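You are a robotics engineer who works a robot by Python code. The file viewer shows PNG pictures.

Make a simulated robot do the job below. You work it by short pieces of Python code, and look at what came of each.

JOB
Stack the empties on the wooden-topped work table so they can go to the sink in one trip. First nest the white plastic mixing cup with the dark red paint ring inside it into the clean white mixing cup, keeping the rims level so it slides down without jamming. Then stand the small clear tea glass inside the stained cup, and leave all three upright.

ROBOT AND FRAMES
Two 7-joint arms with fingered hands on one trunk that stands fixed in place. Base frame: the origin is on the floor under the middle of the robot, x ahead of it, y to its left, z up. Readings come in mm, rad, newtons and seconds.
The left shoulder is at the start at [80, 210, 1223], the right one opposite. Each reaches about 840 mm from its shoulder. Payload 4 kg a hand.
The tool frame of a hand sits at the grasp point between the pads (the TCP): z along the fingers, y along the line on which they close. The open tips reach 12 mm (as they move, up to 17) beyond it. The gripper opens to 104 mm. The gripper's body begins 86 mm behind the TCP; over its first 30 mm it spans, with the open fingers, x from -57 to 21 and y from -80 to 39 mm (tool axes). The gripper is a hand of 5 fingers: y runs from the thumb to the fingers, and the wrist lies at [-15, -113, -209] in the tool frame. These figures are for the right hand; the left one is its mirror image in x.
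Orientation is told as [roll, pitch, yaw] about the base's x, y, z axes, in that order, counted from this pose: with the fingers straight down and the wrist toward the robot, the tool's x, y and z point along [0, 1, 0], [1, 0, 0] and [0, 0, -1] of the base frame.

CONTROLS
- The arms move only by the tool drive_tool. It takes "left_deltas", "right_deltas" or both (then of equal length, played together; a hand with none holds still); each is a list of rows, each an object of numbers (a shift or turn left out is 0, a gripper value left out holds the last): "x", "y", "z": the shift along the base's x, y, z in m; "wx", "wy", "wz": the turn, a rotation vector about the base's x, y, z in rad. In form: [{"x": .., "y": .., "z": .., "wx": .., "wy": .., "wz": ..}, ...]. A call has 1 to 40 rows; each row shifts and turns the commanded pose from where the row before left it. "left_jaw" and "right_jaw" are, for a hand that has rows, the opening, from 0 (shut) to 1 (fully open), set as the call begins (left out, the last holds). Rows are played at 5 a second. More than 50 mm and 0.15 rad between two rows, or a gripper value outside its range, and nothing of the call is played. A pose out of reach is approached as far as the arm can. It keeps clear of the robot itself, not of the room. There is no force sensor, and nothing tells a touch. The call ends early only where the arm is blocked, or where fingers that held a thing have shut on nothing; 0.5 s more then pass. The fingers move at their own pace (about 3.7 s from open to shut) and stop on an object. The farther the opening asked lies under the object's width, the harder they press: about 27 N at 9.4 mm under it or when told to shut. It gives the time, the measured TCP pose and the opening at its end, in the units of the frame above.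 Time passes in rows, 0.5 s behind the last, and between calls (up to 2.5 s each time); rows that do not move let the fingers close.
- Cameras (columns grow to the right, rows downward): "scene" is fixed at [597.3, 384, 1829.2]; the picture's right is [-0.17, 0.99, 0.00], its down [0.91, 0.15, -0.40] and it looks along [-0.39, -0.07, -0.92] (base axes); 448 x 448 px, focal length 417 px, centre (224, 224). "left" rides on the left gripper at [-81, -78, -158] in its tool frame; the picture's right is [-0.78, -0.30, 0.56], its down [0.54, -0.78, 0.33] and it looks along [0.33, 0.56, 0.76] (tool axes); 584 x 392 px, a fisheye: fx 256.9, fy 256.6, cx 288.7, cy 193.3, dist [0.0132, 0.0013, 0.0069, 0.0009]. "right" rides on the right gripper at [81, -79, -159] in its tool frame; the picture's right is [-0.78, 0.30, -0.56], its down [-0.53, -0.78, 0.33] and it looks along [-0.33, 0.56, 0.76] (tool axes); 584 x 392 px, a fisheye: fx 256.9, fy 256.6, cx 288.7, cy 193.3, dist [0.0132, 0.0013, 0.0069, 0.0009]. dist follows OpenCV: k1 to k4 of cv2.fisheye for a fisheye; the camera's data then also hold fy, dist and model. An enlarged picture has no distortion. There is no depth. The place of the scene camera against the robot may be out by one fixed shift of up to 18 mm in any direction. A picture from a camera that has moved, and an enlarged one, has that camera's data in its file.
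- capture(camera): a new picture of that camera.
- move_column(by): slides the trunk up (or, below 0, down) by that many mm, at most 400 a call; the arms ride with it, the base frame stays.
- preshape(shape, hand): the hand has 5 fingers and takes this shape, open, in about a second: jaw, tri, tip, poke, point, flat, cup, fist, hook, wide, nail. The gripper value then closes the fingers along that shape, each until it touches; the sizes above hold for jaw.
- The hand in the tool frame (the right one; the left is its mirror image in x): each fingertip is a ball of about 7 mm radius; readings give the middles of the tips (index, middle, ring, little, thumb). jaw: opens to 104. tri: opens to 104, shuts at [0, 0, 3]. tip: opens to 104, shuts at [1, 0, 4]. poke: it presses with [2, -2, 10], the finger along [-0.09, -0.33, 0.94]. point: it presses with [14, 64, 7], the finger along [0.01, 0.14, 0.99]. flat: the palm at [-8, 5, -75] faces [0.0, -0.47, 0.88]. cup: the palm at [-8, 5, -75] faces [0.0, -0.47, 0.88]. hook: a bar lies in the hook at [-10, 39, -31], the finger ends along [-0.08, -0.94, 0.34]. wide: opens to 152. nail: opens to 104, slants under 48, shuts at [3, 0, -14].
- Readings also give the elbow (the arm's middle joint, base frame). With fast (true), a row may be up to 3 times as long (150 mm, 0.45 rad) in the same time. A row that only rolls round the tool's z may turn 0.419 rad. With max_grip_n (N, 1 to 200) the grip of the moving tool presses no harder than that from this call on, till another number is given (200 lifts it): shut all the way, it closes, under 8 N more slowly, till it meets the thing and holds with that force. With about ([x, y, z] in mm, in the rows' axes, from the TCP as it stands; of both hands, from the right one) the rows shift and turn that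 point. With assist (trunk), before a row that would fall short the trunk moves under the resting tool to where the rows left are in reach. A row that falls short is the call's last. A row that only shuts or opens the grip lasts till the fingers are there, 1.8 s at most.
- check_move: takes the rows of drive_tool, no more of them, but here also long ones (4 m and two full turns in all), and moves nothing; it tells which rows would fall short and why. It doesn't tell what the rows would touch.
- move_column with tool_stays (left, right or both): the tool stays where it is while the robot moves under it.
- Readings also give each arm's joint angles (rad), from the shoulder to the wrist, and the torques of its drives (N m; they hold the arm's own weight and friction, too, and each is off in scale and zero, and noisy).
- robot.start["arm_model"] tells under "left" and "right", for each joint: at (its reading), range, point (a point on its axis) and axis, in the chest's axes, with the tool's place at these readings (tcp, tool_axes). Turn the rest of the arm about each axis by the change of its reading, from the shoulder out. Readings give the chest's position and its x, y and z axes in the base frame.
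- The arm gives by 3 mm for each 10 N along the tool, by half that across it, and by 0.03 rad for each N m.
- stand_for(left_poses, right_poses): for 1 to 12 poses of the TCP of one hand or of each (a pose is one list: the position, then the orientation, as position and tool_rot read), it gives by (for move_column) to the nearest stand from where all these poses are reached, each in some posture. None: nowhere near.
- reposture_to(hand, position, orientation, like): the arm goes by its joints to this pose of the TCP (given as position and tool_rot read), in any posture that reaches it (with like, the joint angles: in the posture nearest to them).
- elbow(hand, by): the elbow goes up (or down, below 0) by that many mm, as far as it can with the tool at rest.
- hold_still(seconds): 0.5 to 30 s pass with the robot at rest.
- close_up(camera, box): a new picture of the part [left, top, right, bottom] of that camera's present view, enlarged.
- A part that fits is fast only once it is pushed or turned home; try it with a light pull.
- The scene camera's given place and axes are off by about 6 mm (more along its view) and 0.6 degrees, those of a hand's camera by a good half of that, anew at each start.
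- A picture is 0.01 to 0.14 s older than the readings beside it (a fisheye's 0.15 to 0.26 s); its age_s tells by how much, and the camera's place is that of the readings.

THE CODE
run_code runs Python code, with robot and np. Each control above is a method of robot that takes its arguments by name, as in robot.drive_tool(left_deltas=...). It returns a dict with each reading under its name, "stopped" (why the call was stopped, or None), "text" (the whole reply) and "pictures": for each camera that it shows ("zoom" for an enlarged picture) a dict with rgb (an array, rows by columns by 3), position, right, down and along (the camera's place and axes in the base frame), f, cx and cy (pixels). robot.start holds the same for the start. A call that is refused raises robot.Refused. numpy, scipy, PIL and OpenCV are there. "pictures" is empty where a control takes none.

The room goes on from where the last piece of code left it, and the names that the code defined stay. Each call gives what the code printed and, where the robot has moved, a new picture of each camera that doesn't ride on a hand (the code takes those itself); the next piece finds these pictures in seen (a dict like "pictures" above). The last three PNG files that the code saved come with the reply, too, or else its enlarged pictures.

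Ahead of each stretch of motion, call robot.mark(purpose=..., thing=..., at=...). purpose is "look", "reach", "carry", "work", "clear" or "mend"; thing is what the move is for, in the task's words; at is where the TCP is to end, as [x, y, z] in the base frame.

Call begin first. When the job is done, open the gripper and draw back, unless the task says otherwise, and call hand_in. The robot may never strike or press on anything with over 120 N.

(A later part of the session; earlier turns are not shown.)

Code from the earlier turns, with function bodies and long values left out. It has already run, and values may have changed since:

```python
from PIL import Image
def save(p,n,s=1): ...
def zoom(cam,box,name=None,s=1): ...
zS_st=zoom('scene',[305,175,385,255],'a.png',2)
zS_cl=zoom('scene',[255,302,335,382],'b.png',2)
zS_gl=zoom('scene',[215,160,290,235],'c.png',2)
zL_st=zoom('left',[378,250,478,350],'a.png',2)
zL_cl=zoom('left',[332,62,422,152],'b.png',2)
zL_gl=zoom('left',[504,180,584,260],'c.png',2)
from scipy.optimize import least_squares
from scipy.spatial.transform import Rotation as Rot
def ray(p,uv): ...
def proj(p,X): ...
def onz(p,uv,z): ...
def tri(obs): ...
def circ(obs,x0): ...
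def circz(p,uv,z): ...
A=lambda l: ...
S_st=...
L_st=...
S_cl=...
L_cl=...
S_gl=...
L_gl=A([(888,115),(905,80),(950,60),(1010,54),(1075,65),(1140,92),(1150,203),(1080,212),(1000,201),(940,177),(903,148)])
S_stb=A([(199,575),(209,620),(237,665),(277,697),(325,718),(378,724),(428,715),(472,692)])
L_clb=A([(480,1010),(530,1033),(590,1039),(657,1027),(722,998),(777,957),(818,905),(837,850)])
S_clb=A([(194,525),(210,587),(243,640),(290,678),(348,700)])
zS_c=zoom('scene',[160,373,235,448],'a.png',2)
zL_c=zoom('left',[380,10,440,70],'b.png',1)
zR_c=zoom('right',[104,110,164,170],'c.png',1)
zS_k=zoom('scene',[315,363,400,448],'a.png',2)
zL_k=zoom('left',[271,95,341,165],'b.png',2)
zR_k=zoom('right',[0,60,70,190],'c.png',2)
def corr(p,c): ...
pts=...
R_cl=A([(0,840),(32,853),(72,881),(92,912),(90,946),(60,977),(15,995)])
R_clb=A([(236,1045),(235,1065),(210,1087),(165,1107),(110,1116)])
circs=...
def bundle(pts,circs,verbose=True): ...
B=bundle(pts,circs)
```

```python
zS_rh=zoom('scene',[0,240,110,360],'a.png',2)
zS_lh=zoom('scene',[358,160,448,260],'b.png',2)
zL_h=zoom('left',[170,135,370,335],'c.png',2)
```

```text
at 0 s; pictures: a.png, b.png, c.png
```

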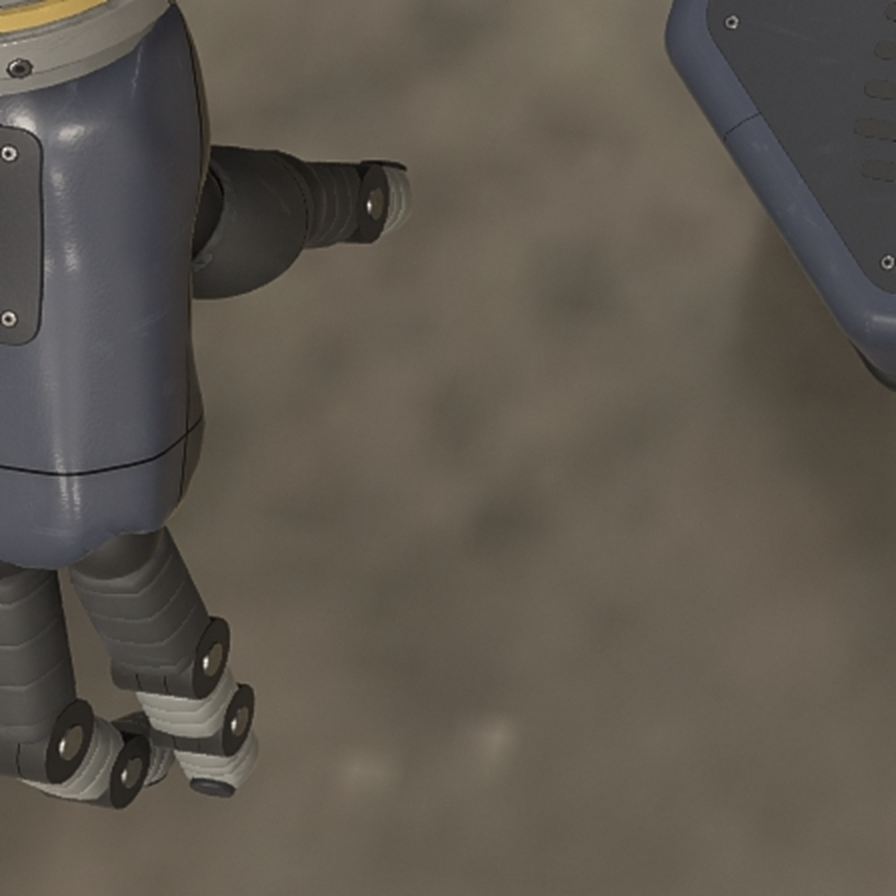

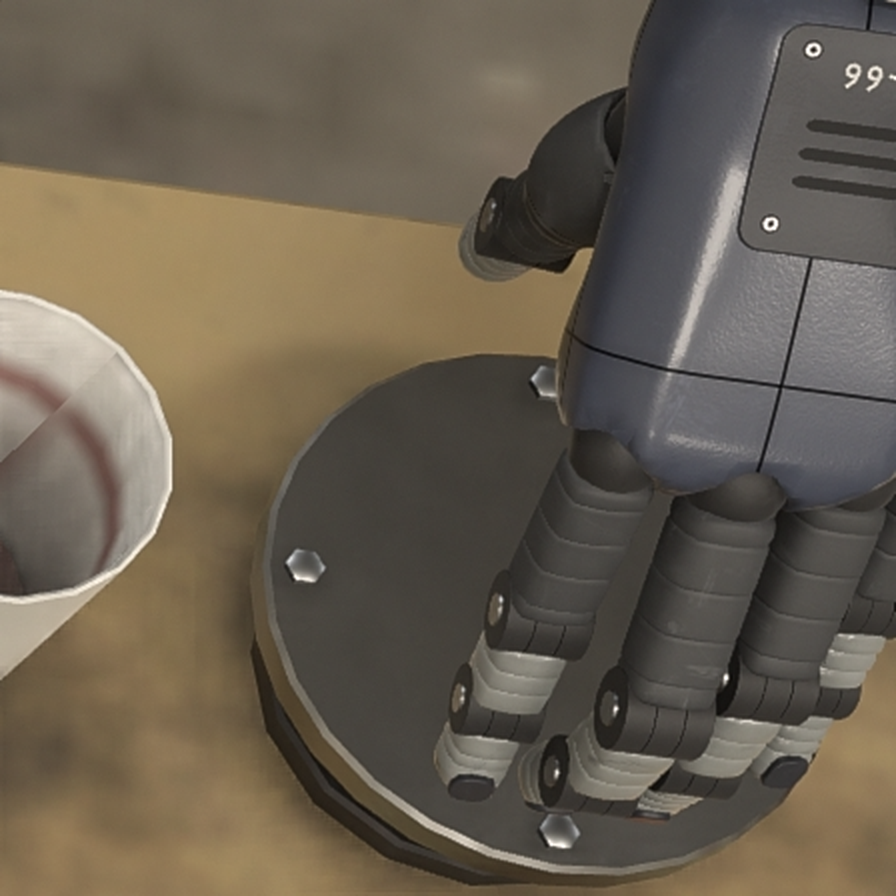

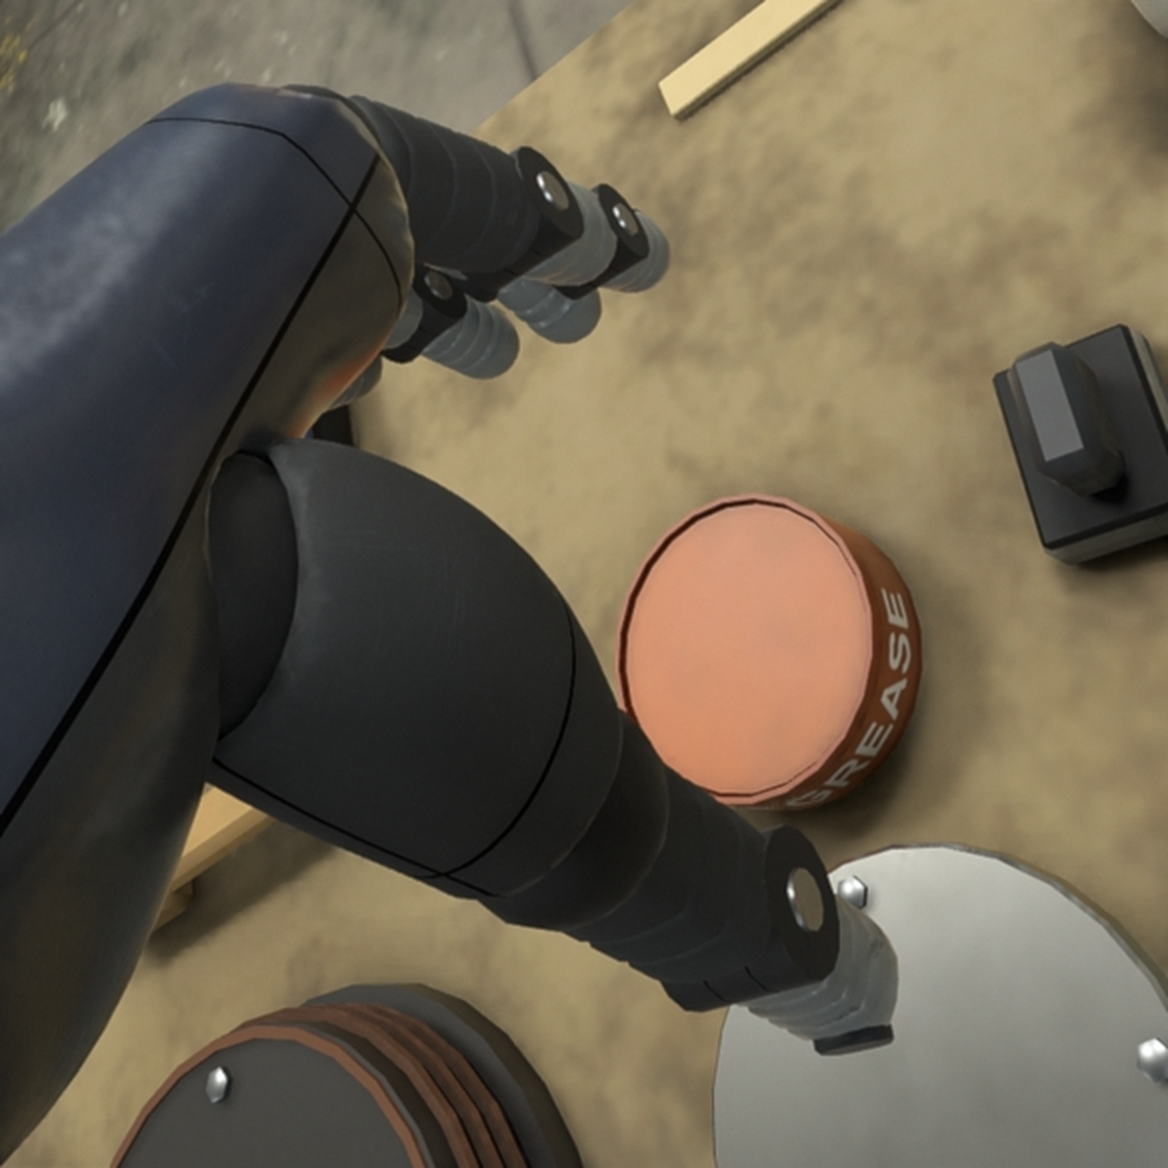

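```python
R00=np.array([[0,1,0],[1,0,0],[0,0,-1]],float).T
def Rtool(rpy): return Rot.from_euler('xyz',rpy).as_matrix()@R00
def rpy_of(R): return Rot.from_matrix(R@R00.T).as_euler('xyz')
st=robot.start
P0=np.array(st['left_position']);RL0=Rtool(st['left_tool_rot'])
cS=lambda p:corr(p,B['S']);cL=lambda p:corr(p,B['L'])
for n,a,b in [('pip',(497,608),(552,190)),('dip',(459,697),(625,219)),('thIP',(488,216),(805,898)),('itip',(470,762),(632,255)),('ttip',(495,245),(842,980)),('bolt',(545,382),(852,892))]:
    X,e=tri([(cS(zS_lh),A(a)),(cL(zL_h),A(b))]);print(n,X.round(1),((X-P0)@RL0).round(1),np.round(e,1))
tips=P0+np.array(st['left_fingertips'])@RL0.T
print((proj(cS(zS_lh),tips)*2).round(),(proj(cL(zL_h),tips)*2).round(),(proj(zL_h,tips)*2).round())
tr=np.array(st['right_position'])+np.array(st['right_fingertips'])@Rtool(st['right_tool_rot']).T
print((proj(cS(zS_rh),tr)*2).round())
L_in=A([(463,274),(403,281),(351,301),(315,340),(297,392),(297,450),(312,505),(345,560),(395,606),(455,640),(517,658),(584,658),(643,638),(686,597),(708,543),(707,480),(684,417),(645,360),(588,315),(527,284)])
S_in=A([(292,445),(340,435),(390,440),(435,458),(474,491),(500,530),(511,570)])
print('floor',circ([(cS(zS_st),S_in),(cL(zL_st),L_in)],[146,605,852,33]))
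L_ri=A([(418,181),(522,198),(834,524),(837,634),(800,729),(727,795),(626,826),(507,822),(152,445),(157,359)])
print('rim inner',circz(cL(zL_st),L_ri,949))
S_ri=A([(215,470),(216,394),(235,545),(340,661),(414,691),(494,696),(566,676),(627,633),(668,572),(689,497)])
print('rim inner clean',circz(cS(zS_cl),S_ri,949))
# arm model
am=st['arm_model']['left']
def fk(q,chest=None,axes=None):
    chest=np.array(st['chest position'] if chest is None else chest);Ax=np.array(st['chest axes'] if axes is None else axes).T
    T=np.eye(4);pts_=[]
    for i in range(7):
        p=np.array(am['point'][i]);a=np.array(am['axis'][i]);a/=np.linalg.norm(a)
        pts_.append(T[:3,:3]@p+T[:3,3])
        R=Rot.from_rotvec(a*(q[i]-am['at'][i])).as_matrix();Ti=np.eye(4);Ti[:3,:3]=R;Ti[:3,3]=p-R@p
        T=T@Ti
    P=T[:3,:3]@np.array(am['tcp'])+T[:3,3];R=T[:3,:3]@np.array(am['tool_axes']).T
    return chest+Ax@P,Ax@R,chest+np.array(pts_)@Ax.T
print(fk(st['left_joint angles']))
for yaw in (-30,0,30,60,90):
    y=np.radians(yaw)
    for n,p in (('st',[147,606,942]),('cl',[462,513,965]),('gl',[129,386,925])):
        r=robot.stand_for(left_poses=[p+[0,0,y]]);print(yaw,n,r['text'][:150].replace('\n',' | '))
```

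```text
pip [ 274.8  649.  1157. ] [-13.2  43.6 -35.1] [0. 0.]
dip [ 283.6  651.1 1132.9] [-11.2  52.5 -11.1] [0. 0.]
thIP [ 177.7  655.3 1139.2] [ -6.9 -53.4 -17.1] [0. 0.]
itip [ 290.1  659.6 1116.9] [-2.6 59.   4.9] [0.2 0.2]
ttip [ 171.1  665.5 1117.4] [  3.4 -60.    4.8] [0.1 0.1]
bolt [ 185.5  683.  1084. ] [ 20.8 -45.5  38. ] [5.8 5.8]
[[457. 753.]
 [541. 772.]
 [638. 781.]
 [762. 744.]
 [481. 241.]] [[645. 246.]
 [575. 295.]
 [489. 333.]
 [353. 356.]
 [856. 960.]] [[653. 251.]
 [584. 301.]
 [498. 339.]
 [363. 362.]
 [869. 963.]]
[[205. 752.]
 [127. 741.]
 [ 40. 725.]
 [-76. 686.]
 [362. 194.]]
floor (array([147.5, 606.1, 850.3,  34.1]), np.float64(0.25))
rim inner (array([147. , 605.5,  43.6]), np.float64(0.13))
rim inner clean (array([461.9, 512.7,  43.2]), np.float64(0.13))
(array([ 230.22571532,  660.18896132, 1123.80454007]), array([[ 1.60590303e-04,  1.00000294e+00,  1.22397486e-03],
       [ 1.00000931e+00, -1.50060268e-04,  1.67536185e-03],
       [ 1.67555284e-03,  1.22371297e-03, -1.00001228e+00]]), array([[  80.21312   ,  209.67675   , 1293.45836   ],
       [  80.20113925,  209.70175923, 1223.4577    ],
       [  65.12162757,  294.46616337, 1197.32925963],
       [  22.03045188,  485.55765748, 1119.15719048],
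       [  56.5019723 ,  536.14168701, 1195.8599613 ],
       [ 116.53194267,  674.77149262, 1332.88467068],
       [ 158.67753726,  674.94084342, 1277.04273076]]))
-30 st by: 0.0
-30 cl by: 0.0
-30 gl by: 0.0
0 st by: 0.0
0 cl by: 0.0
0 gl by: 0.0
30 st by: 0.0
30 cl by: 0.0
30 gl by: 100.0
60 st by: 0.0
60 cl by: 0.0
60 gl by: 100.0
90 st by: 0.0
90 cl by: 0.0
90 gl by: 100.0
at 0 s; pictures: scene
```

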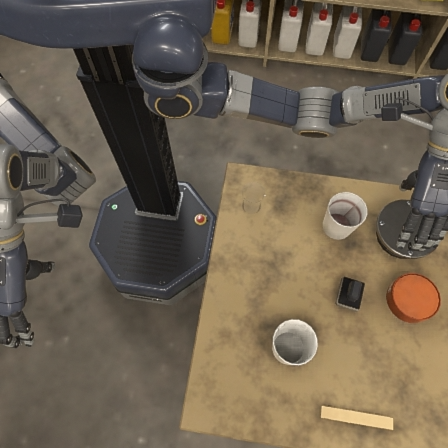

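```python
from PIL import ImageDraw
def sphere_outline(p,c,r):
    d=c-p['position'];d/=np.linalg.norm(d);a=np.cross(d,[1,0,.1]);a/=np.linalg.norm(a);b=np.cross(d,a)
    t=np.linspace(0,2*np.pi,40);return c+r*(np.outer(np.cos(t),a)+np.outer(np.sin(t),b))
def ring(c,r,R=np.eye(3)):
    t=np.linspace(0,2*np.pi,60);return np.array(c)[:3]+r*np.c_[np.cos(t),np.sin(t),0*t]@R.T
def overlay(p,curves,name=None,s=2,col=(255,0,0)):
    im=Image.fromarray(p['rgb'].astype(np.uint8));im=im.resize((int(im.width*s),int(im.height*s)),Image.LANCZOS);d=ImageDraw.Draw(im)
    for c in curves: d.line([tuple(x) for x in proj(p,c)*s],fill=col,width=1)
    if name: im.save(name)
    return im
zL_i=zoom('left',[225,150,295,220]);zL_t=zoom('left',[280,280,340,340])
zS_i=zoom('scene',[385,180,448,250])
for p,n in ((cL(zL_i),'a.png'),(cL(zL_t),'b.png'),(cS(zS_i),'c.png')):
    overlay(p,[sphere_outline(p,t,r) for t,r in zip(tips,[7,7,7,7,8])],n)
```

```text
at 0 s; pictures: a.png, b.png, c.png
```

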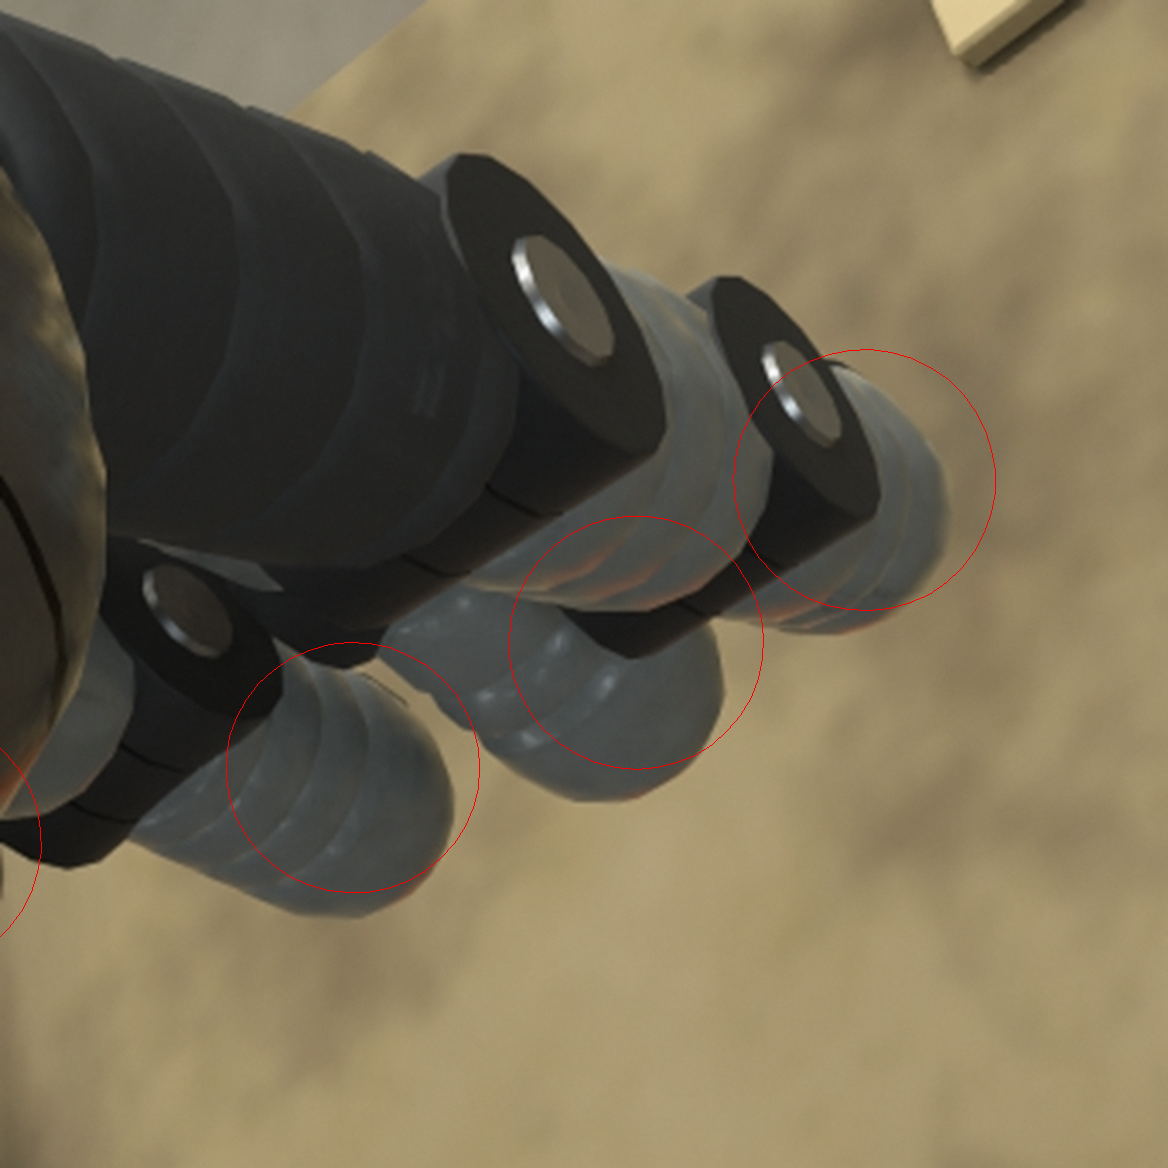

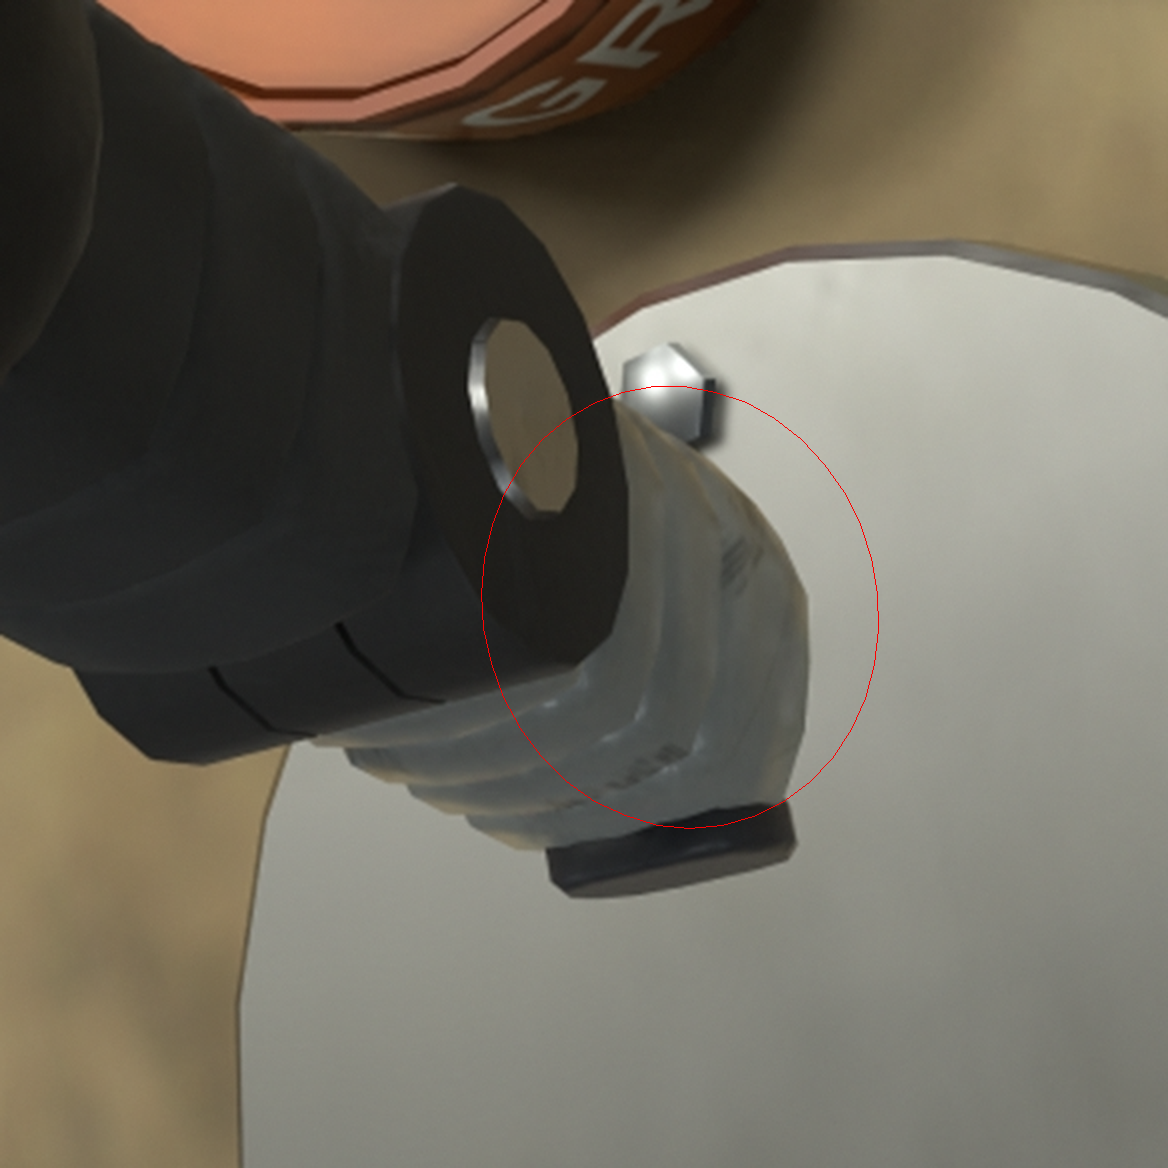

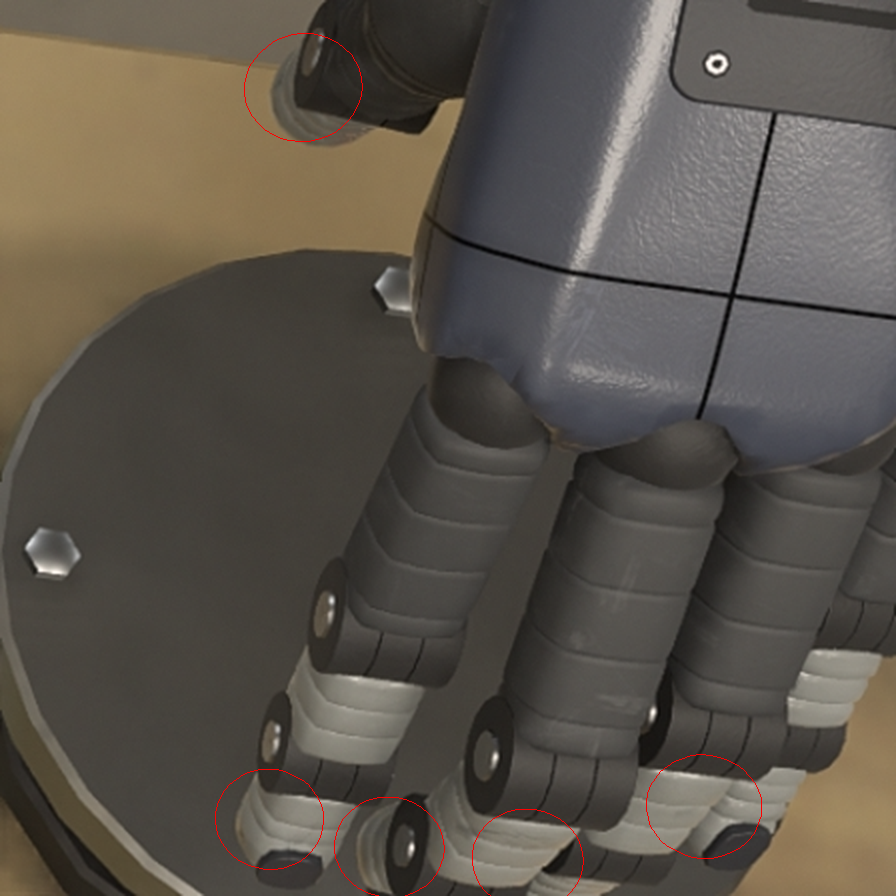

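```python
nom=np.array([[-6,58.7,3.2],[11,59,4.2],[28,59.8,0],[43,57,-19],[-0.3,-59.4,2]])
tips=P0+nom@RL0.T
known=[('L',zL_i,A((818,503)),tips[0]),('L',zL_i,A((598,674)),tips[1]),('L',zL_i,A((329,791)),tips[2]),('L',zL_t,A((615,635)),tips[4]),
 ('S',zS_i,A((291,823)),tips[0]),('S',zS_i,A((330,92)),tips[4]),('S',zS_rh,A((220,758)),tr[0]),('S',zS_rh,A((376,197)),tr[4])]
pts['pip']=[('S',zS_i,A((325,612))),('L',zL_i,A((567,298)))]
pts['dip']=[('S',zS_i,A((271,739))),('L',zL_i,A((804,392)))]
pts['thip']=[('S',zS_i,A((311,52))),('L',zL_t,A((530,415)))]
def bundle(pts,circs,known):
    pn=list(pts);cn=list(circs)
    x0=np.concatenate([np.zeros(18)]+[tri([(p,uv) for _,p,uv in pts[n]])[0] for n in pn]+[np.array(circs[n][1],float) for n in cn])
    sig=np.r_[[9,9,12],[.008]*3,[2.5]*3,[.005]*3,[2.5]*3,[.005]*3]
    def f(x):
        C={'S':x[:6],'L':x[6:12],'R':x[12:18]};r=[x[:18]/sig];i=18
        for c,p,uv,X in known:
            q=corr(p,C[c]);r.append(np.cross(X-q['position'],ray(q,uv)[0])/1.0)
        for n in pn:
            X=x[i:i+3];i+=3
            for c,p,uv in pts[n]:
                q=corr(p,C[c]);r.append(np.cross(X-q['position'],ray(q,uv)[0])/0.5)
        for n in cn:
            X=x[i:i+4];i+=4
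            for c,p,uv in circs[n][0]:
                q=corr(p,C[c]);r.append((np.linalg.norm(onz(q,uv,X[2])[:,:2]-X[:2],axis=1)-X[3])/0.8)
        return np.concatenate(r)
    s=least_squares(f,x0,x_scale='jac');x=s.x
    sd=np.sqrt(np.diag(np.linalg.inv(s.jac.T@s.jac)))
    out={'S':x[:6],'L':x[6:12],'R':x[12:18]};i=18
    for k in 'SLR': print(k,out[k][:3].round(1),out[k][3:].round(4))
    for n in pn: out[n]=x[i:i+3];print(n,x[i:i+3].round(1),sd[i:i+3].round(1));i+=3
    for n in cn: out[n]=x[i:i+4];print(n,x[i:i+4].round(1),sd[i:i+4].round(1));i+=4
    print('rms',np.sqrt(np.mean(s.fun**2)))
    return out
B=bundle(pts,circs,known)
for n in ('pip','dip','thip'): print(n,((B[n]-P0)@RL0).round(1))
def rows_from(poses,P,R):
    rows=[]
    for p,r in poses:
        d=(np.array(p)-P)/1000;w=Rot.from_matrix(r@R.T).as_rotvec()
        rows.append(dict(x=float(d[0]),y=float(d[1]),z=float(d[2]),wx=float(w[0]),wy=float(w[1]),wz=float(w[2])));P=np.array(p,float);R=r
    return rows
D=np.radians
for yaw in (0,15,30):
  for yg in (0,-20,-40,-60):
    Ry=Rtool([0,0,D(yaw)]);Rg=Rtool([0,0,D(yg)])
    poses=[([147,602,1000],Ry),([147,602,942],Ry),([147,602,1075],Ry),([462,510,1075],Ry),([462,510,960],Ry),([462,510,1020],Ry),([129,383,1000],Rg),([129,383,925],Rg),([129,383,1080],Rg),([462,510,1080],Ry),([462,510,950],Ry)]
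    print(yaw,yg,robot.check_move(left_deltas=rows_from(poses,P0,RL0))['text'][:600])
```

```text
S [-1.1  1.8 10.9] [-0.004   0.006   0.0086]
L [ 2.7 -0.7 -0.4] [ 0.0004  0.0042 -0.0056]
R [ 3.2 -0.1 -0.8] [-0.0004 -0.0043  0.001 ]
corner [656.7 303.6 850.5] [1.4 0.9 2.6]
k1 [570.3 590.5 855.7] [1.2 1.1 2. ]
k2 [592.2 590.4 855.7] [1.2 1.1 2.1]
k3 [570.1 738.8 856.2] [1.2 1.4 2. ]
k4 [592.  739.1 855.6] [1.3 1.4 2.1]
pip [ 274.7  646.  1157.2] [0.6 0.7 1. ]
dip [ 283.5  648.  1133.3] [0.6 0.7 1. ]
thip [ 177.5  652.2 1139.4] [0.7 0.8 1.3]
st [147.4 602.6 949.6  45. ] [0.8 0.8 1.6 0.2]
cl [461.6 509.4 949.9  45.1] [0.8 0.7 1.4 0.1]
gl [129.3 382.7 934.   28.2] [1.  0.7 1.8 0.2]
clb [461.5 509.7 851.7  36.5] [1.  0.9 2.2 0.6]
rms 0.3228969504953243
pip [-16.3  43.5 -35.3]
dip [-14.3  52.3 -11.4]
thip [-10.  -53.6 -17.2]
0 0 left hand would fall short: row 1, 2, 3, 4, 7, 8, 9, 10 (row 1: joint 1, 6 at its end (1 is at the shoulder); short by 58.0 mm and 0.0 rad; another posture of the arm reaches the last pose; with assist the robot looks for a place from which the rows are in reach)
left fingertips at the last pose, as now bent (base frame): [[519.0, 504.0, 947.0], [520.0, 521.0, 946.0], [521.0, 538.0, 950.0], [518.0, 553.0, 969.0], [402.0, 510.0, 948.0]]
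0 -20 left hand would fall short: row 1, 2, 3, 4, 7, 8, 9, 10 (row 1: joint 1, 6 at its end (1 is at the shoulder); short by 58.0 mm and 0.0 rad; another posture of the arm reaches the last pose; with assist the robot looks for a place from which the rows are in reach)
left fingertips at the last pose, as now bent (base frame): [[519.0, 504.0, 947.0], [520.0, 521.0, 946.0], [521.0, 538.0, 950.0], [518.0, 553.0, 969.0], [402.0, 510.0, 948.0]]
0 -40 left hand would fall short: row 1, 2, 3, 4, 7, 8, 9, 10 (row 1: joint 1, 6 at its end (1 is at the shoulder); short by 58.0 mm and 0.0 rad; another posture of the arm reaches the last pose; with assist the robot looks for a place from which the rows are in reach)
left fingertips at the last pose, as now bent (base frame): [[519.0, 504.0, 947.0], [520.0, 521.0, 946.0], [521.0, 538.0, 950.0], [518.0, 553.0, 969.0], [402.0, 510.0, 948.0]]
0 -60 left hand would fall short: row 1, 2, 3, 4, 7, 8, 9, 10 (row 1: joint 1, 6 at its end (1 is at the shoulder); short by 58.0 mm and 0.0 rad; another posture of the arm reaches the last pose; with assist the robot looks for a place from which the rows are in reach)
left fingertips at the last pose, as now bent (base frame): [[519.0, 504.0, 947.0], [520.0, 521.0, 946.0], [521.0, 538.0, 950.0], [518.0, 553.0, 969.0], [402.0, 510.0, 948.0]]
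15 0 left hand would fall short: row 3, 4, 7, 8, 9, 10 (row 3: joint 1, 6 at its end (1 is at the shoulder); short by 77.0 mm and 0.0 rad; another posture of the arm reaches the last pose; with assist the robot looks for a place from which the rows are in reach)
left fingertips at the last pose, as now bent (base frame): [[519.0, 519.0, 947.0], [515.0, 536.0, 946.0], [512.0, 552.0, 950.0], [505.0, 566.0, 969.0], [404.0, 494.0, 948.0]]
15 -20 left hand would fall short: row 3, 4, 7, 8, 9, 10 (row 3: joint 1, 6 at its end (1 is at the shoulder); short by 77.0 mm and 0.0 rad; another posture of the arm reaches the last pose; with assist the robot looks for a place from which the rows are in reach)
left fingertips at the last pose, as now bent (base frame): [[519.0, 519.0, 947.0], [515.0, 536.0, 946.0], [512.0, 552.0, 950.0], [505.0, 566.0, 969.0], [404.0, 494.0, 948.0]]
15 -40 left hand would fall short: row 3, 4, 7, 8, 9, 10 (row 3: joint 1, 6 at its end (1 is at the shoulder); short by 77.0 mm and 0.0 rad; another posture of the arm reaches the last pose; with assist the robot looks for a place from which the rows are in reach)
left fingertips at the last pose, as now bent (base frame): [[519.0, 519.0, 947.0], [515.0, 536.0, 946.0], [512.0, 552.0, 950.0], [505.0, 566.0, 969.0], [404.0, 494.0, 948.0]]
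15 -60 left hand would fall short: row 3, 4, 7, 8, 9, 10 (row 3: joint 1, 6 at its end (1 is at the shoulder); short by 77.0 mm and 0.0 rad; another posture of the arm reaches the last pose; with assist the robot looks for a place from which the rows are in reach)
left fingertips at the last pose, as now bent (base frame): [[519.0, 519.0, 947.0], [515.0, 536.0, 946.0], [512.0, 552.0, 950.0], [505.0, 566.0, 969.0], [404.0, 494.0, 948.0]]
30 0 left hand would fall short: row 3, 7, 8, 9, 10 (row 3: joint 1, 6 at its end (1 is at the shoulder); short by 40.0 mm and 0.0 rad; another posture of the arm reaches the last pose; with assist the robot looks for a place from which the rows are in reach)
left fingertips at the last pose, as now bent (base frame): [[514.0, 533.0, 947.0], [507.0, 549.0, 946.0], [499.0, 564.0, 950.0], [489.0, 575.0, 969.0], [410.0, 480.0, 948.0]]
30 -20 left hand would fall short: row 3, 7, 8, 9, 10 (row 3: joint 1, 6 at its end (1 is at the shoulder); short by 40.0 mm and 0.0 rad; another posture of the arm reaches the last pose; with assist the robot looks for a place from which the rows are in reach)
left fingertips at the last pose, as now bent (base frame): [[514.0, 533.0, 947.0], [507.0, 549.0, 946.0], [499.0, 564.0, 950.0], [489.0, 575.0, 969.0], [410.0, 480.0, 948.0]]
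30 -40 left hand would fall short: row 3, 7, 8, 9, 10 (row 3: joint 1, 6 at its end (1 is at the shoulder); short by 40.0 mm and 0.0 rad; another posture of the arm reaches the last pose; with assist the robot looks for a place from which the rows are in reach)
left fingertips at the last pose, as now bent (base frame): [[514.0, 533.0, 947.0], [507.0, 549.0, 946.0], [499.0, 564.0, 950.0], [489.0, 575.0, 969.0], [410.0, 480.0, 948.0]]
30 -60 left hand would fall short: row 3, 7, 8, 9, 10 (row 3: joint 1, 6 at its end (1 is at the shoulder); short by 40.0 mm and 0.0 rad; another posture of the arm reaches the last pose; with assist the robot looks for a place from which the rows are in reach)
left fingertips at the last pose, as now bent (base frame): [[514.0, 533.0, 947.0], [507.0, 549.0, 946.0], [499.0, 564.0, 950.0], [489.0, 575.0, 969.0], [410.0, 480.0, 948.0]]
at 0 s; pictures: scene
```

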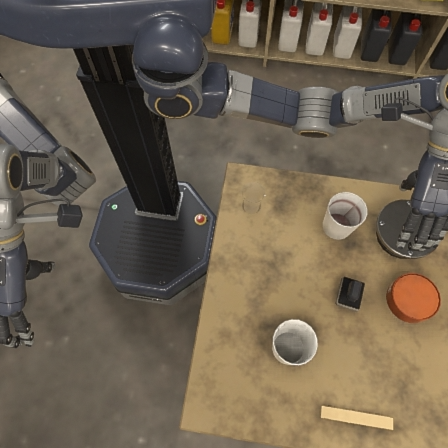

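```python
lo,hi=np.array(am['range']).T
AX=np.array(am['axis']);AX/=np.linalg.norm(AX,axis=1)[:,None];PT=np.array(am['point']);TA=np.array(am['tool_axes']).T;TC=np.array(am['tcp'])
def rod(a,t):
    K=np.array([[0,-a[2],a[1]],[a[2],0,-a[0]],[-a[1],a[0],0]]);return np.eye(3)+np.sin(t)*K+(1-np.cos(t))*K@K
def fkj(q,dz):
    R=np.eye(3);t=np.array(st['chest position'])+[0,0,dz];ps=[];ax=[]
    for i in range(7):
        ps.append(R@PT[i]+t);ax.append(R@AX[i]);Ri=rod(AX[i],q[i]-am['at'][i]);t=t+R@(PT[i]-Ri@PT[i]);R=R@Ri
    P=R@TC+t;ps=np.array(ps);ax=np.array(ax)
    return P,R@TA,np.vstack([np.cross(ax,P-ps).T/300,ax.T]),ps
def ik(P,R,dz,q0,n=80):
    q=np.array(q0,float)
    for k in range(n):
        p,r,J,ps=fkj(q,dz);e=np.r_[(P-p)/300,Rot.from_matrix(R@r.T).as_rotvec()]
        Ji=J.T@np.linalg.inv(J@J.T+1e-3*np.eye(6))
        g=(np.exp(-(q-lo)/.2)-np.exp(-(hi-q)/.2))*0.25 if k<n-8 else 0*q
        dq=Ji@e+(np.eye(7)-Ji@J)@g
        q=np.clip(q+dq*min(1,0.2/max(np.abs(dq).max(),1e-9)),lo,hi)
    return q,np.linalg.norm(e),np.minimum(q-lo,hi-q),ps
q0=st['left_joint angles']
for dz in (0,120,180,230):
  print('dz',dz)
  for n,p in (('st',[147,602,942]),('stU',[160,600,1050]),('clU',[462,510,1075]),('cl',[462,510,960]),('gl',[129,383,925]),('glU',[140,383,1020])):
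    s=''
    for yaw in (-60,-40,-20,0,20,40,60,80,100):
        q,e,m,_=ik(np.array(p,float),Rtool([0,0,D(yaw)]),dz,q0);s+=f' {yaw}:'+(f'{m.min():.2f}j{m.argmin()+1}' if e<.005 else '  --  ')
    print(n.ljust(4),s)
```

```text
dz 0
st    -60:  --   -40:  --   -20:  --   0:  --   20:0.03j6 40:0.14j6 60:0.26j6 80:0.34j6 100:0.32j6
stU   -60:  --   -40:  --   -20:  --   0:  --   20:  --   40:  --   60:  --   80:  --   100:0.31j6
clU   -60:0.33j6 -40:0.44j6 -20:0.45j1 0:0.46j1 20:0.45j6 40:0.42j6 60:0.40j6 80:0.36j6 100:0.27j6
cl    -60:0.42j6 -40:0.48j6 -20:0.49j6 0:0.51j6 20:0.51j6 40:0.46j6 60:0.34j6 80:0.17j6 100:0.11j6
gl    -60:  --   -40:  --   -20:  --   0:  --   20:0.18j4 40:0.07j4 60:  --   80:  --   100:  --  
glU   -60:  --   -40:  --   -20:  --   0:  --   20:  --   40:  --   60:  --   80:  --   100:  --  
dz 120
st    -60:0.03j6 -40:  --   -20:0.04j6 0:0.14j6 20:0.29j6 40:0.49j6 60:0.68j6 80:0.74j1 100:0.73j6
stU   -60:  --   -40:  --   -20:  --   0:  --   20:0.07j6 40:0.19j6 60:0.32j6 80:0.39j6 100:0.35j6
clU   -60:0.42j6 -40:0.48j6 -20:0.50j6 0:0.51j6 20:0.52j6 40:0.47j6 60:0.35j6 80:0.18j6 100:0.12j6
cl    -60:0.47j6 -40:0.56j6 -20:0.61j1 0:0.65j1 20:0.69j1 40:0.72j1 60:0.67j6 80:0.49j6 100:0.32j6
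gl    -60:  --   -40:  --   -20:0.37j6 0:0.41j6 20:0.47j4 40:0.39j4 60:0.33j4 80:0.31j4 100:0.32j4
glU   -60:  --   -40:  --   -20:  --   0:0.33j4 20:0.22j4 40:0.11j4 60:0.03j4 80:0.01j4 100:0.04j4
dz 180
st    -60:0.12j6 -40:0.11j6 -20:0.16j6 0:0.28j6 20:0.45j6 40:0.67j6 60:0.73j1 80:0.75j1 100:0.74j1
stU   -60:  --   -40:  --   -20:  --   0:0.07j6 20:0.20j6 40:0.37j6 60:0.53j6 80:0.61j6 100:0.56j6
clU   -60:0.44j6 -40:0.51j6 -20:0.55j6 0:0.60j6 20:0.64j6 40:0.62j6 60:0.51j6 80:0.34j6 100:0.20j6
cl    -60:0.39j4 -40:0.65j6 -20:0.65j1 0:0.67j1 20:0.70j1 40:0.74j1 60:0.79j1 80:0.66j6 100:0.46j6
gl    -60:  --   -40:0.00j6 -20:0.26j6 0:0.49j6 20:0.62j2 40:0.49j2 60:0.40j2 80:0.36j2 100:0.41j2
glU   -60:  --   -40:  --   -20:0.35j6 0:0.41j6 20:0.36j4 40:0.27j4 60:0.21j4 80:0.19j4 100:0.22j4
dz 230
st    -60:0.22j1 -40:0.27j6 -20:0.31j6 0:0.41j6 20:0.58j6 40:0.69j1 60:0.73j1 80:0.75j1 100:0.74j1
stU   -60:0.05j1 -40:0.01j6 -20:0.06j6 0:0.16j6 20:0.32j6 40:0.52j6 60:0.70j6 80:0.74j1 100:0.73j6
clU   -60:0.46j6 -40:0.55j6 -20:0.61j1 0:0.65j1 20:0.69j1 40:0.72j1 60:0.66j6 80:0.48j6 100:0.30j6
cl    -60:  --   -40:0.51j4 -20:0.68j1 0:0.68j1 20:0.71j1 40:0.75j1 60:0.80j1 80:0.80j6 100:0.60j6
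gl    -60:0.02j6 -40:0.14j6 -20:0.34j6 0:0.58j6 20:0.65j2 40:0.53j2 60:0.45j2 80:0.42j2 100:0.46j2
glU   -60:  --   -40:  --   -20:0.28j6 0:0.42j6 20:0.51j4 40:0.43j4 60:0.38j2 80:0.34j2 100:0.38j4
at 0 s; pictures: none, as the robot has not moved
```

```python
from scipy.interpolate import PchipInterpolator
def show(r):
    print('t',r['t'],'stopped',r['stopped'],'pos',r['left_position'],'rot',r['left_tool_rot'],'w',r['left_gripper_width'],r['left_shape'])
    print(' tips',r['left_fingertips']);print(' q',r['left_joint angles'],'tau',r['left_joint torques'],'elbow',r['left_elbow'],'chest',r['chest position'])
def pose(r): return np.array(r['left_position'],float),Rtool(r['left_tool_rot'])
def path(P,R,wps,step=35,rstep=0.11,minrows=3):
    Ps=np.array([P]+[np.array(w[0],float) for w in wps]);Ws=np.array([np.zeros(3)]+[Rot.from_matrix(w[1]@R.T).as_rotvec() for w in wps])
    d=np.maximum(np.linalg.norm(np.diff(Ps,axis=0),axis=1)/step,np.linalg.norm(np.diff(Ws,axis=0),axis=1)/rstep)+1e-6
    s=np.r_[0,np.cumsum(d)];f=PchipInterpolator(s,np.c_[Ps,Ws])
    n=max(minrows,int(np.ceil(s[-1]))+3)
    v=np.minimum(1,np.minimum(np.arange(1,n+1),np.arange(n,0,-1))/4);u=np.cumsum(v)/v.sum()*s[-1]
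    return [(x[:3],Rot.from_rotvec(x[3:]).as_matrix()@R) for x in f(u)]
def go(wps,step=35,rstep=0.11,minrows=3,check=False,**kw):
    global cur
    P,R=pose(cur);ps=path(P,R,wps,step,rstep,minrows);rows=rows_from(ps,P,R)
    c=robot.check_move(left_deltas=rows)['text']
    if check or 'would fall short' in c:
        print(len(rows),c);print(np.array([p for p,_ in ps]).round());return None
    cur=robot.drive_tool(left_deltas=rows,**kw);show(cur);return cur
robot.mark(purpose='reach',thing='stained mixing cup',at=[147,603,944])
cur=robot.move_column(by=200,tool_stays='left');show(cur)
cur=robot.preshape(shape='tri',hand='left');show(cur)
Rc=Rtool([0,0,D(40)])
go([([155,608,1030],Rc),([147.5,602.5,985],Rc)],check=True)
zoom('left',[170,135,370,335],'c.png',2);zoom('scene',[358,160,448,260],'b.png',2)
R1=robot.capture(camera='right')['pictures']['right'];save(R1,'r.png',2)
```

```text
t 3.4 stopped None pos [233.0, 663.8, 1118.7] rot [-0.002, 0.003, 0.0] w 103.5 jaw
 tips [[-5.9, 58.0, 3.6], [11.1, 59.1, 4.7], [28.2, 59.9, 0.1], [43.4, 56.9, -19.5], [-0.8, -58.9, 2.0]]
 q [1.817, 0.859, -0.595, 1.183, 1.072, -1.649, -1.103] tau [1.44, 12.86, 1.46, 5.94, 0.69, 0.12, 0.06] elbow [15.6, 416.7, 1213.1] chest [1.9, 2.3, 1423.3]
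t 4.3 stopped None pos [231.8, 663.4, 1121.4] rot [-0.002, 0.003, 0.0] w 102.0 tri
 tips [[-9.7, 58.4, 2.9], [9.0, 58.7, 4.1], [25.5, -7.1, -52.4], [37.0, -8.4, -56.8], [-0.8, -58.9, 2.0]]
 q [1.817, 0.86, -0.593, 1.185, 1.073, -1.651, -1.101] tau [1.2, 12.39, 1.73, 5.45, 0.6, 0.13, 0.0] elbow [18.5, 416.4, 1213.3] chest [1.9, 2.4, 1423.3]
11 every row is in reach
left fingertips at the last pose, as now bent (base frame): [[196.0, 631.0, 983.0], [185.0, 646.0, 982.0], [124.0, 615.0, 1038.0], [115.0, 623.0, 1043.0], [101.0, 563.0, 984.0]]
[[ 228.  660. 1121.]
 [ 220.  655. 1120.]
 [ 209.  647. 1115.]
 [ 195.  637. 1105.]
 [ 183.  628. 1090.]
 [ 173.  621. 1073.]
 [ 164.  614. 1054.]
 [ 156.  609. 1033.]
 [ 151.  605. 1012.]
 [ 149.  603.  994.]
 [ 148.  602.  985.]]
at 4 s; pictures: scene, c.png, b.png, r.png
```

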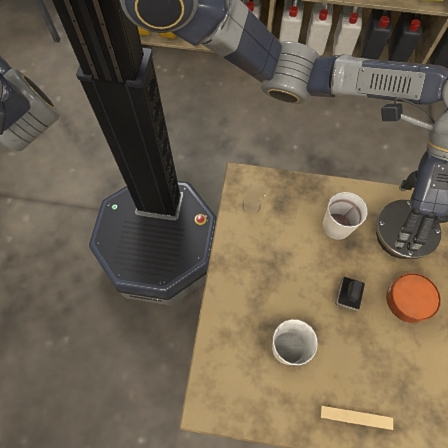

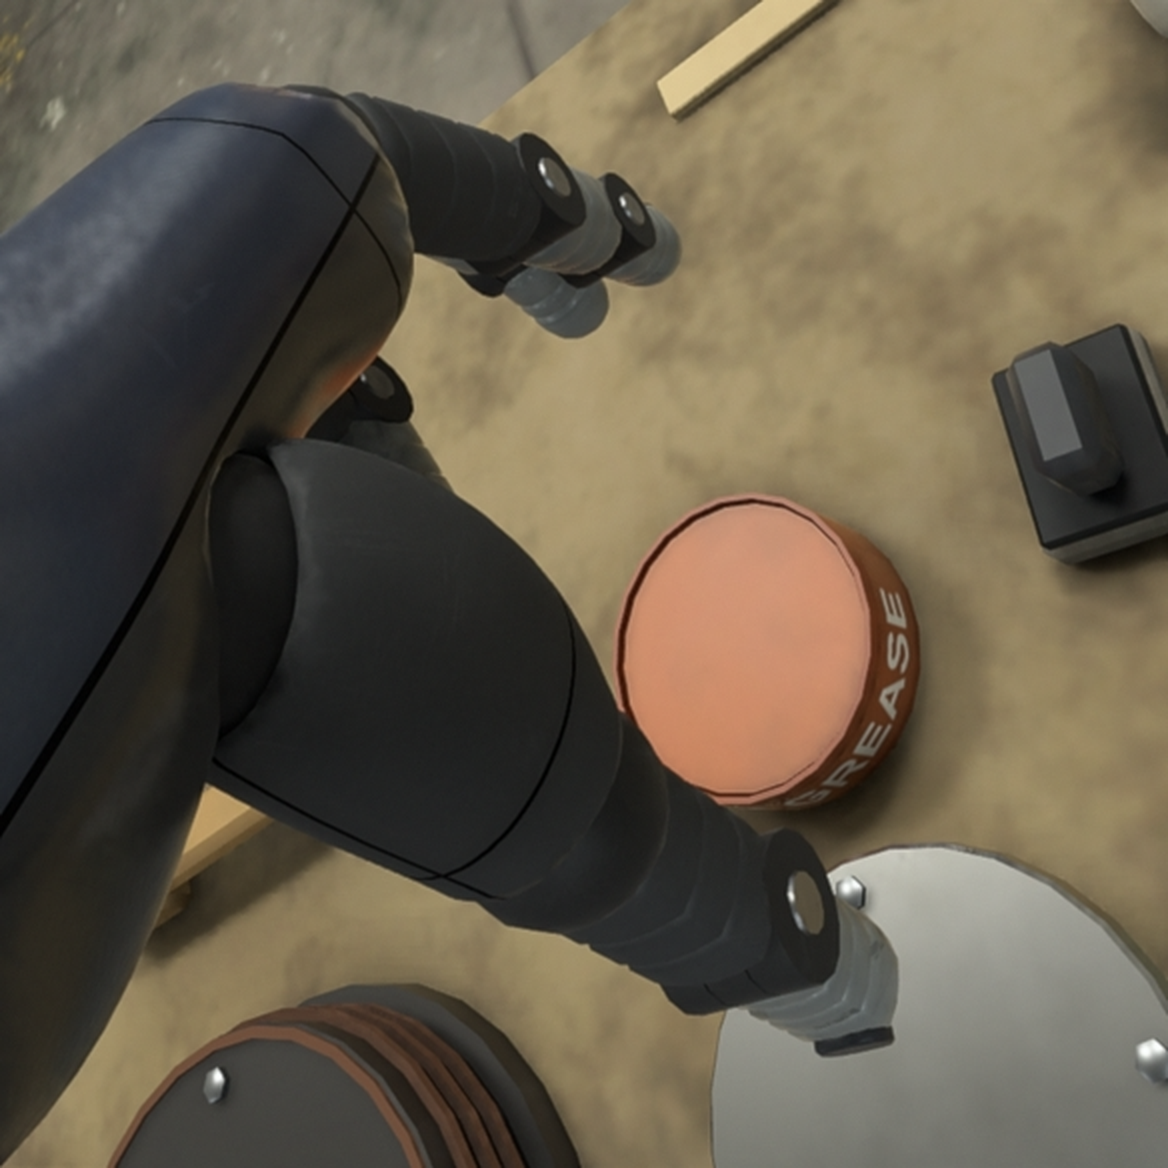

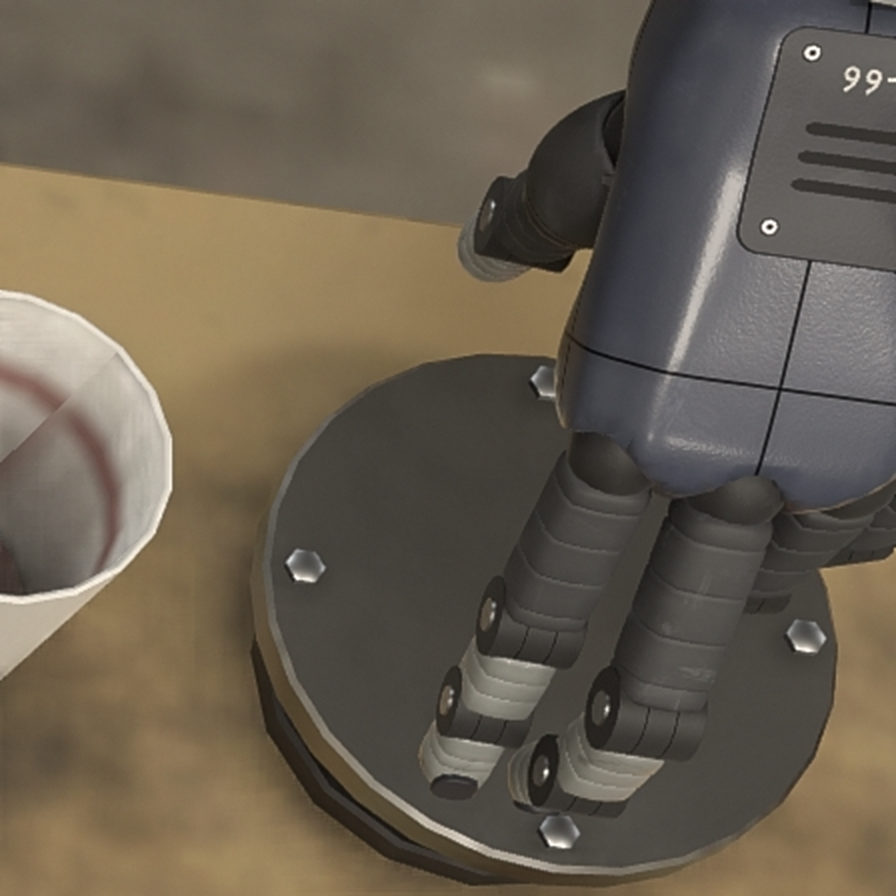

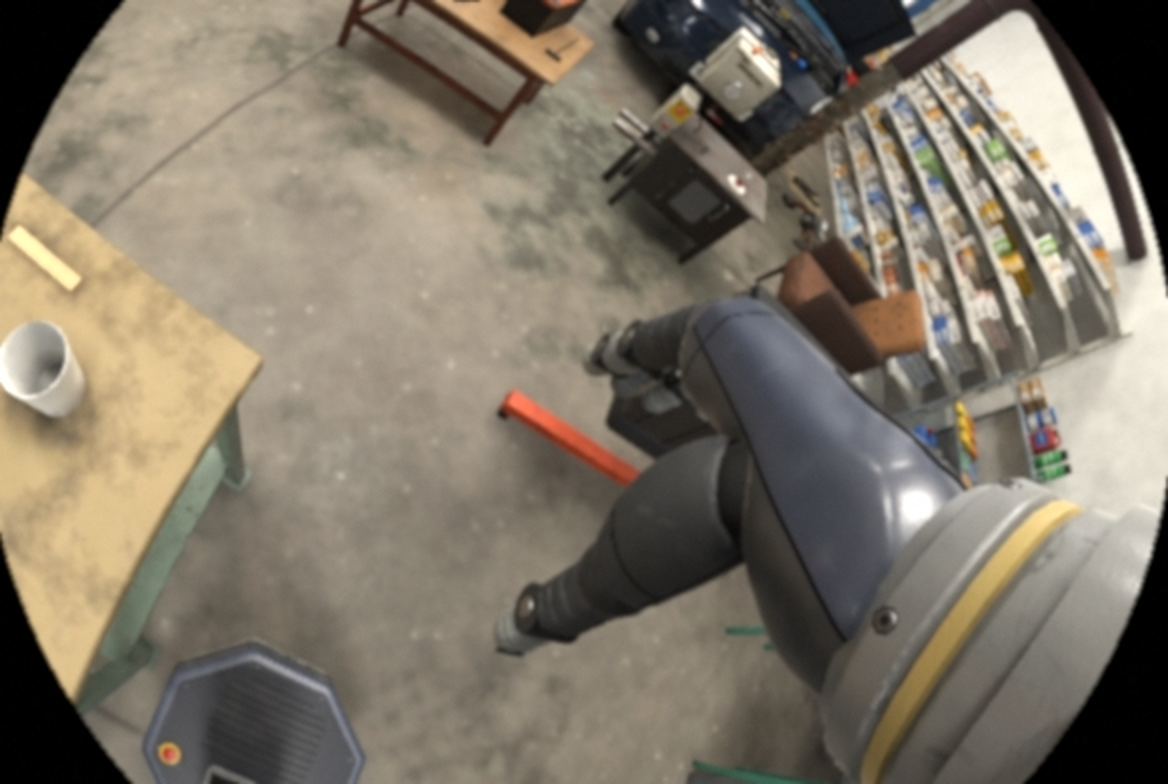

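```python
go([([152,606,1030],Rc),([147.6,603,972],Rc)],left_jaw=1.0)
def box_around(cam,X,half,pic=None):
    p=pic or robot.capture(camera=cam)['pictures'][cam];u,v=proj(p,X)[0];H,W=p['rgb'].shape[:2]
    l=int(np.clip(u-half,0,W-2*half));t=int(np.clip(v-half,0,H-2*half));return [l,t,l+2*half,t+2*half]
def tipsW(r):
    P,R=pose(r);return P+np.array(r['left_fingertips'])@R.T
z1=zoom('left',box_around('left',B['st'][:3],95));z2=zoom('scene',box_around('scene',B['st'][:3],45))
for p,n in ((cL(z1),'a.png'),(cS(z2),'b.png')):
    overlay(p,[ring(B['st'],45)]+[sphere_outline(p,t,7) for t in tipsW(cur)[[0,1,4]]],n)
```

```text
t 8.0 stopped None pos [147.1, 600.2, 973.6] rot [0.003, -0.001, 0.697] w 102.0 tri
 tips [[-9.7, 58.4, 2.9], [9.0, 58.7, 4.1], [24.7, -7.1, -54.8], [36.1, -9.4, -61.6], [0.6, -59.7, 2.2]]
 q [1.548, 0.182, 0.138, 1.522, 0.52, -1.34, -1.019] tau [1.53, 7.02, -0.49, 6.67, 0.63, 0.22, -0.05] elbow [84.5, 245.2, 1126.5] chest [2.3, 1.7, 1423.4]
at 8 s; pictures: scene, a.png, b.png
```

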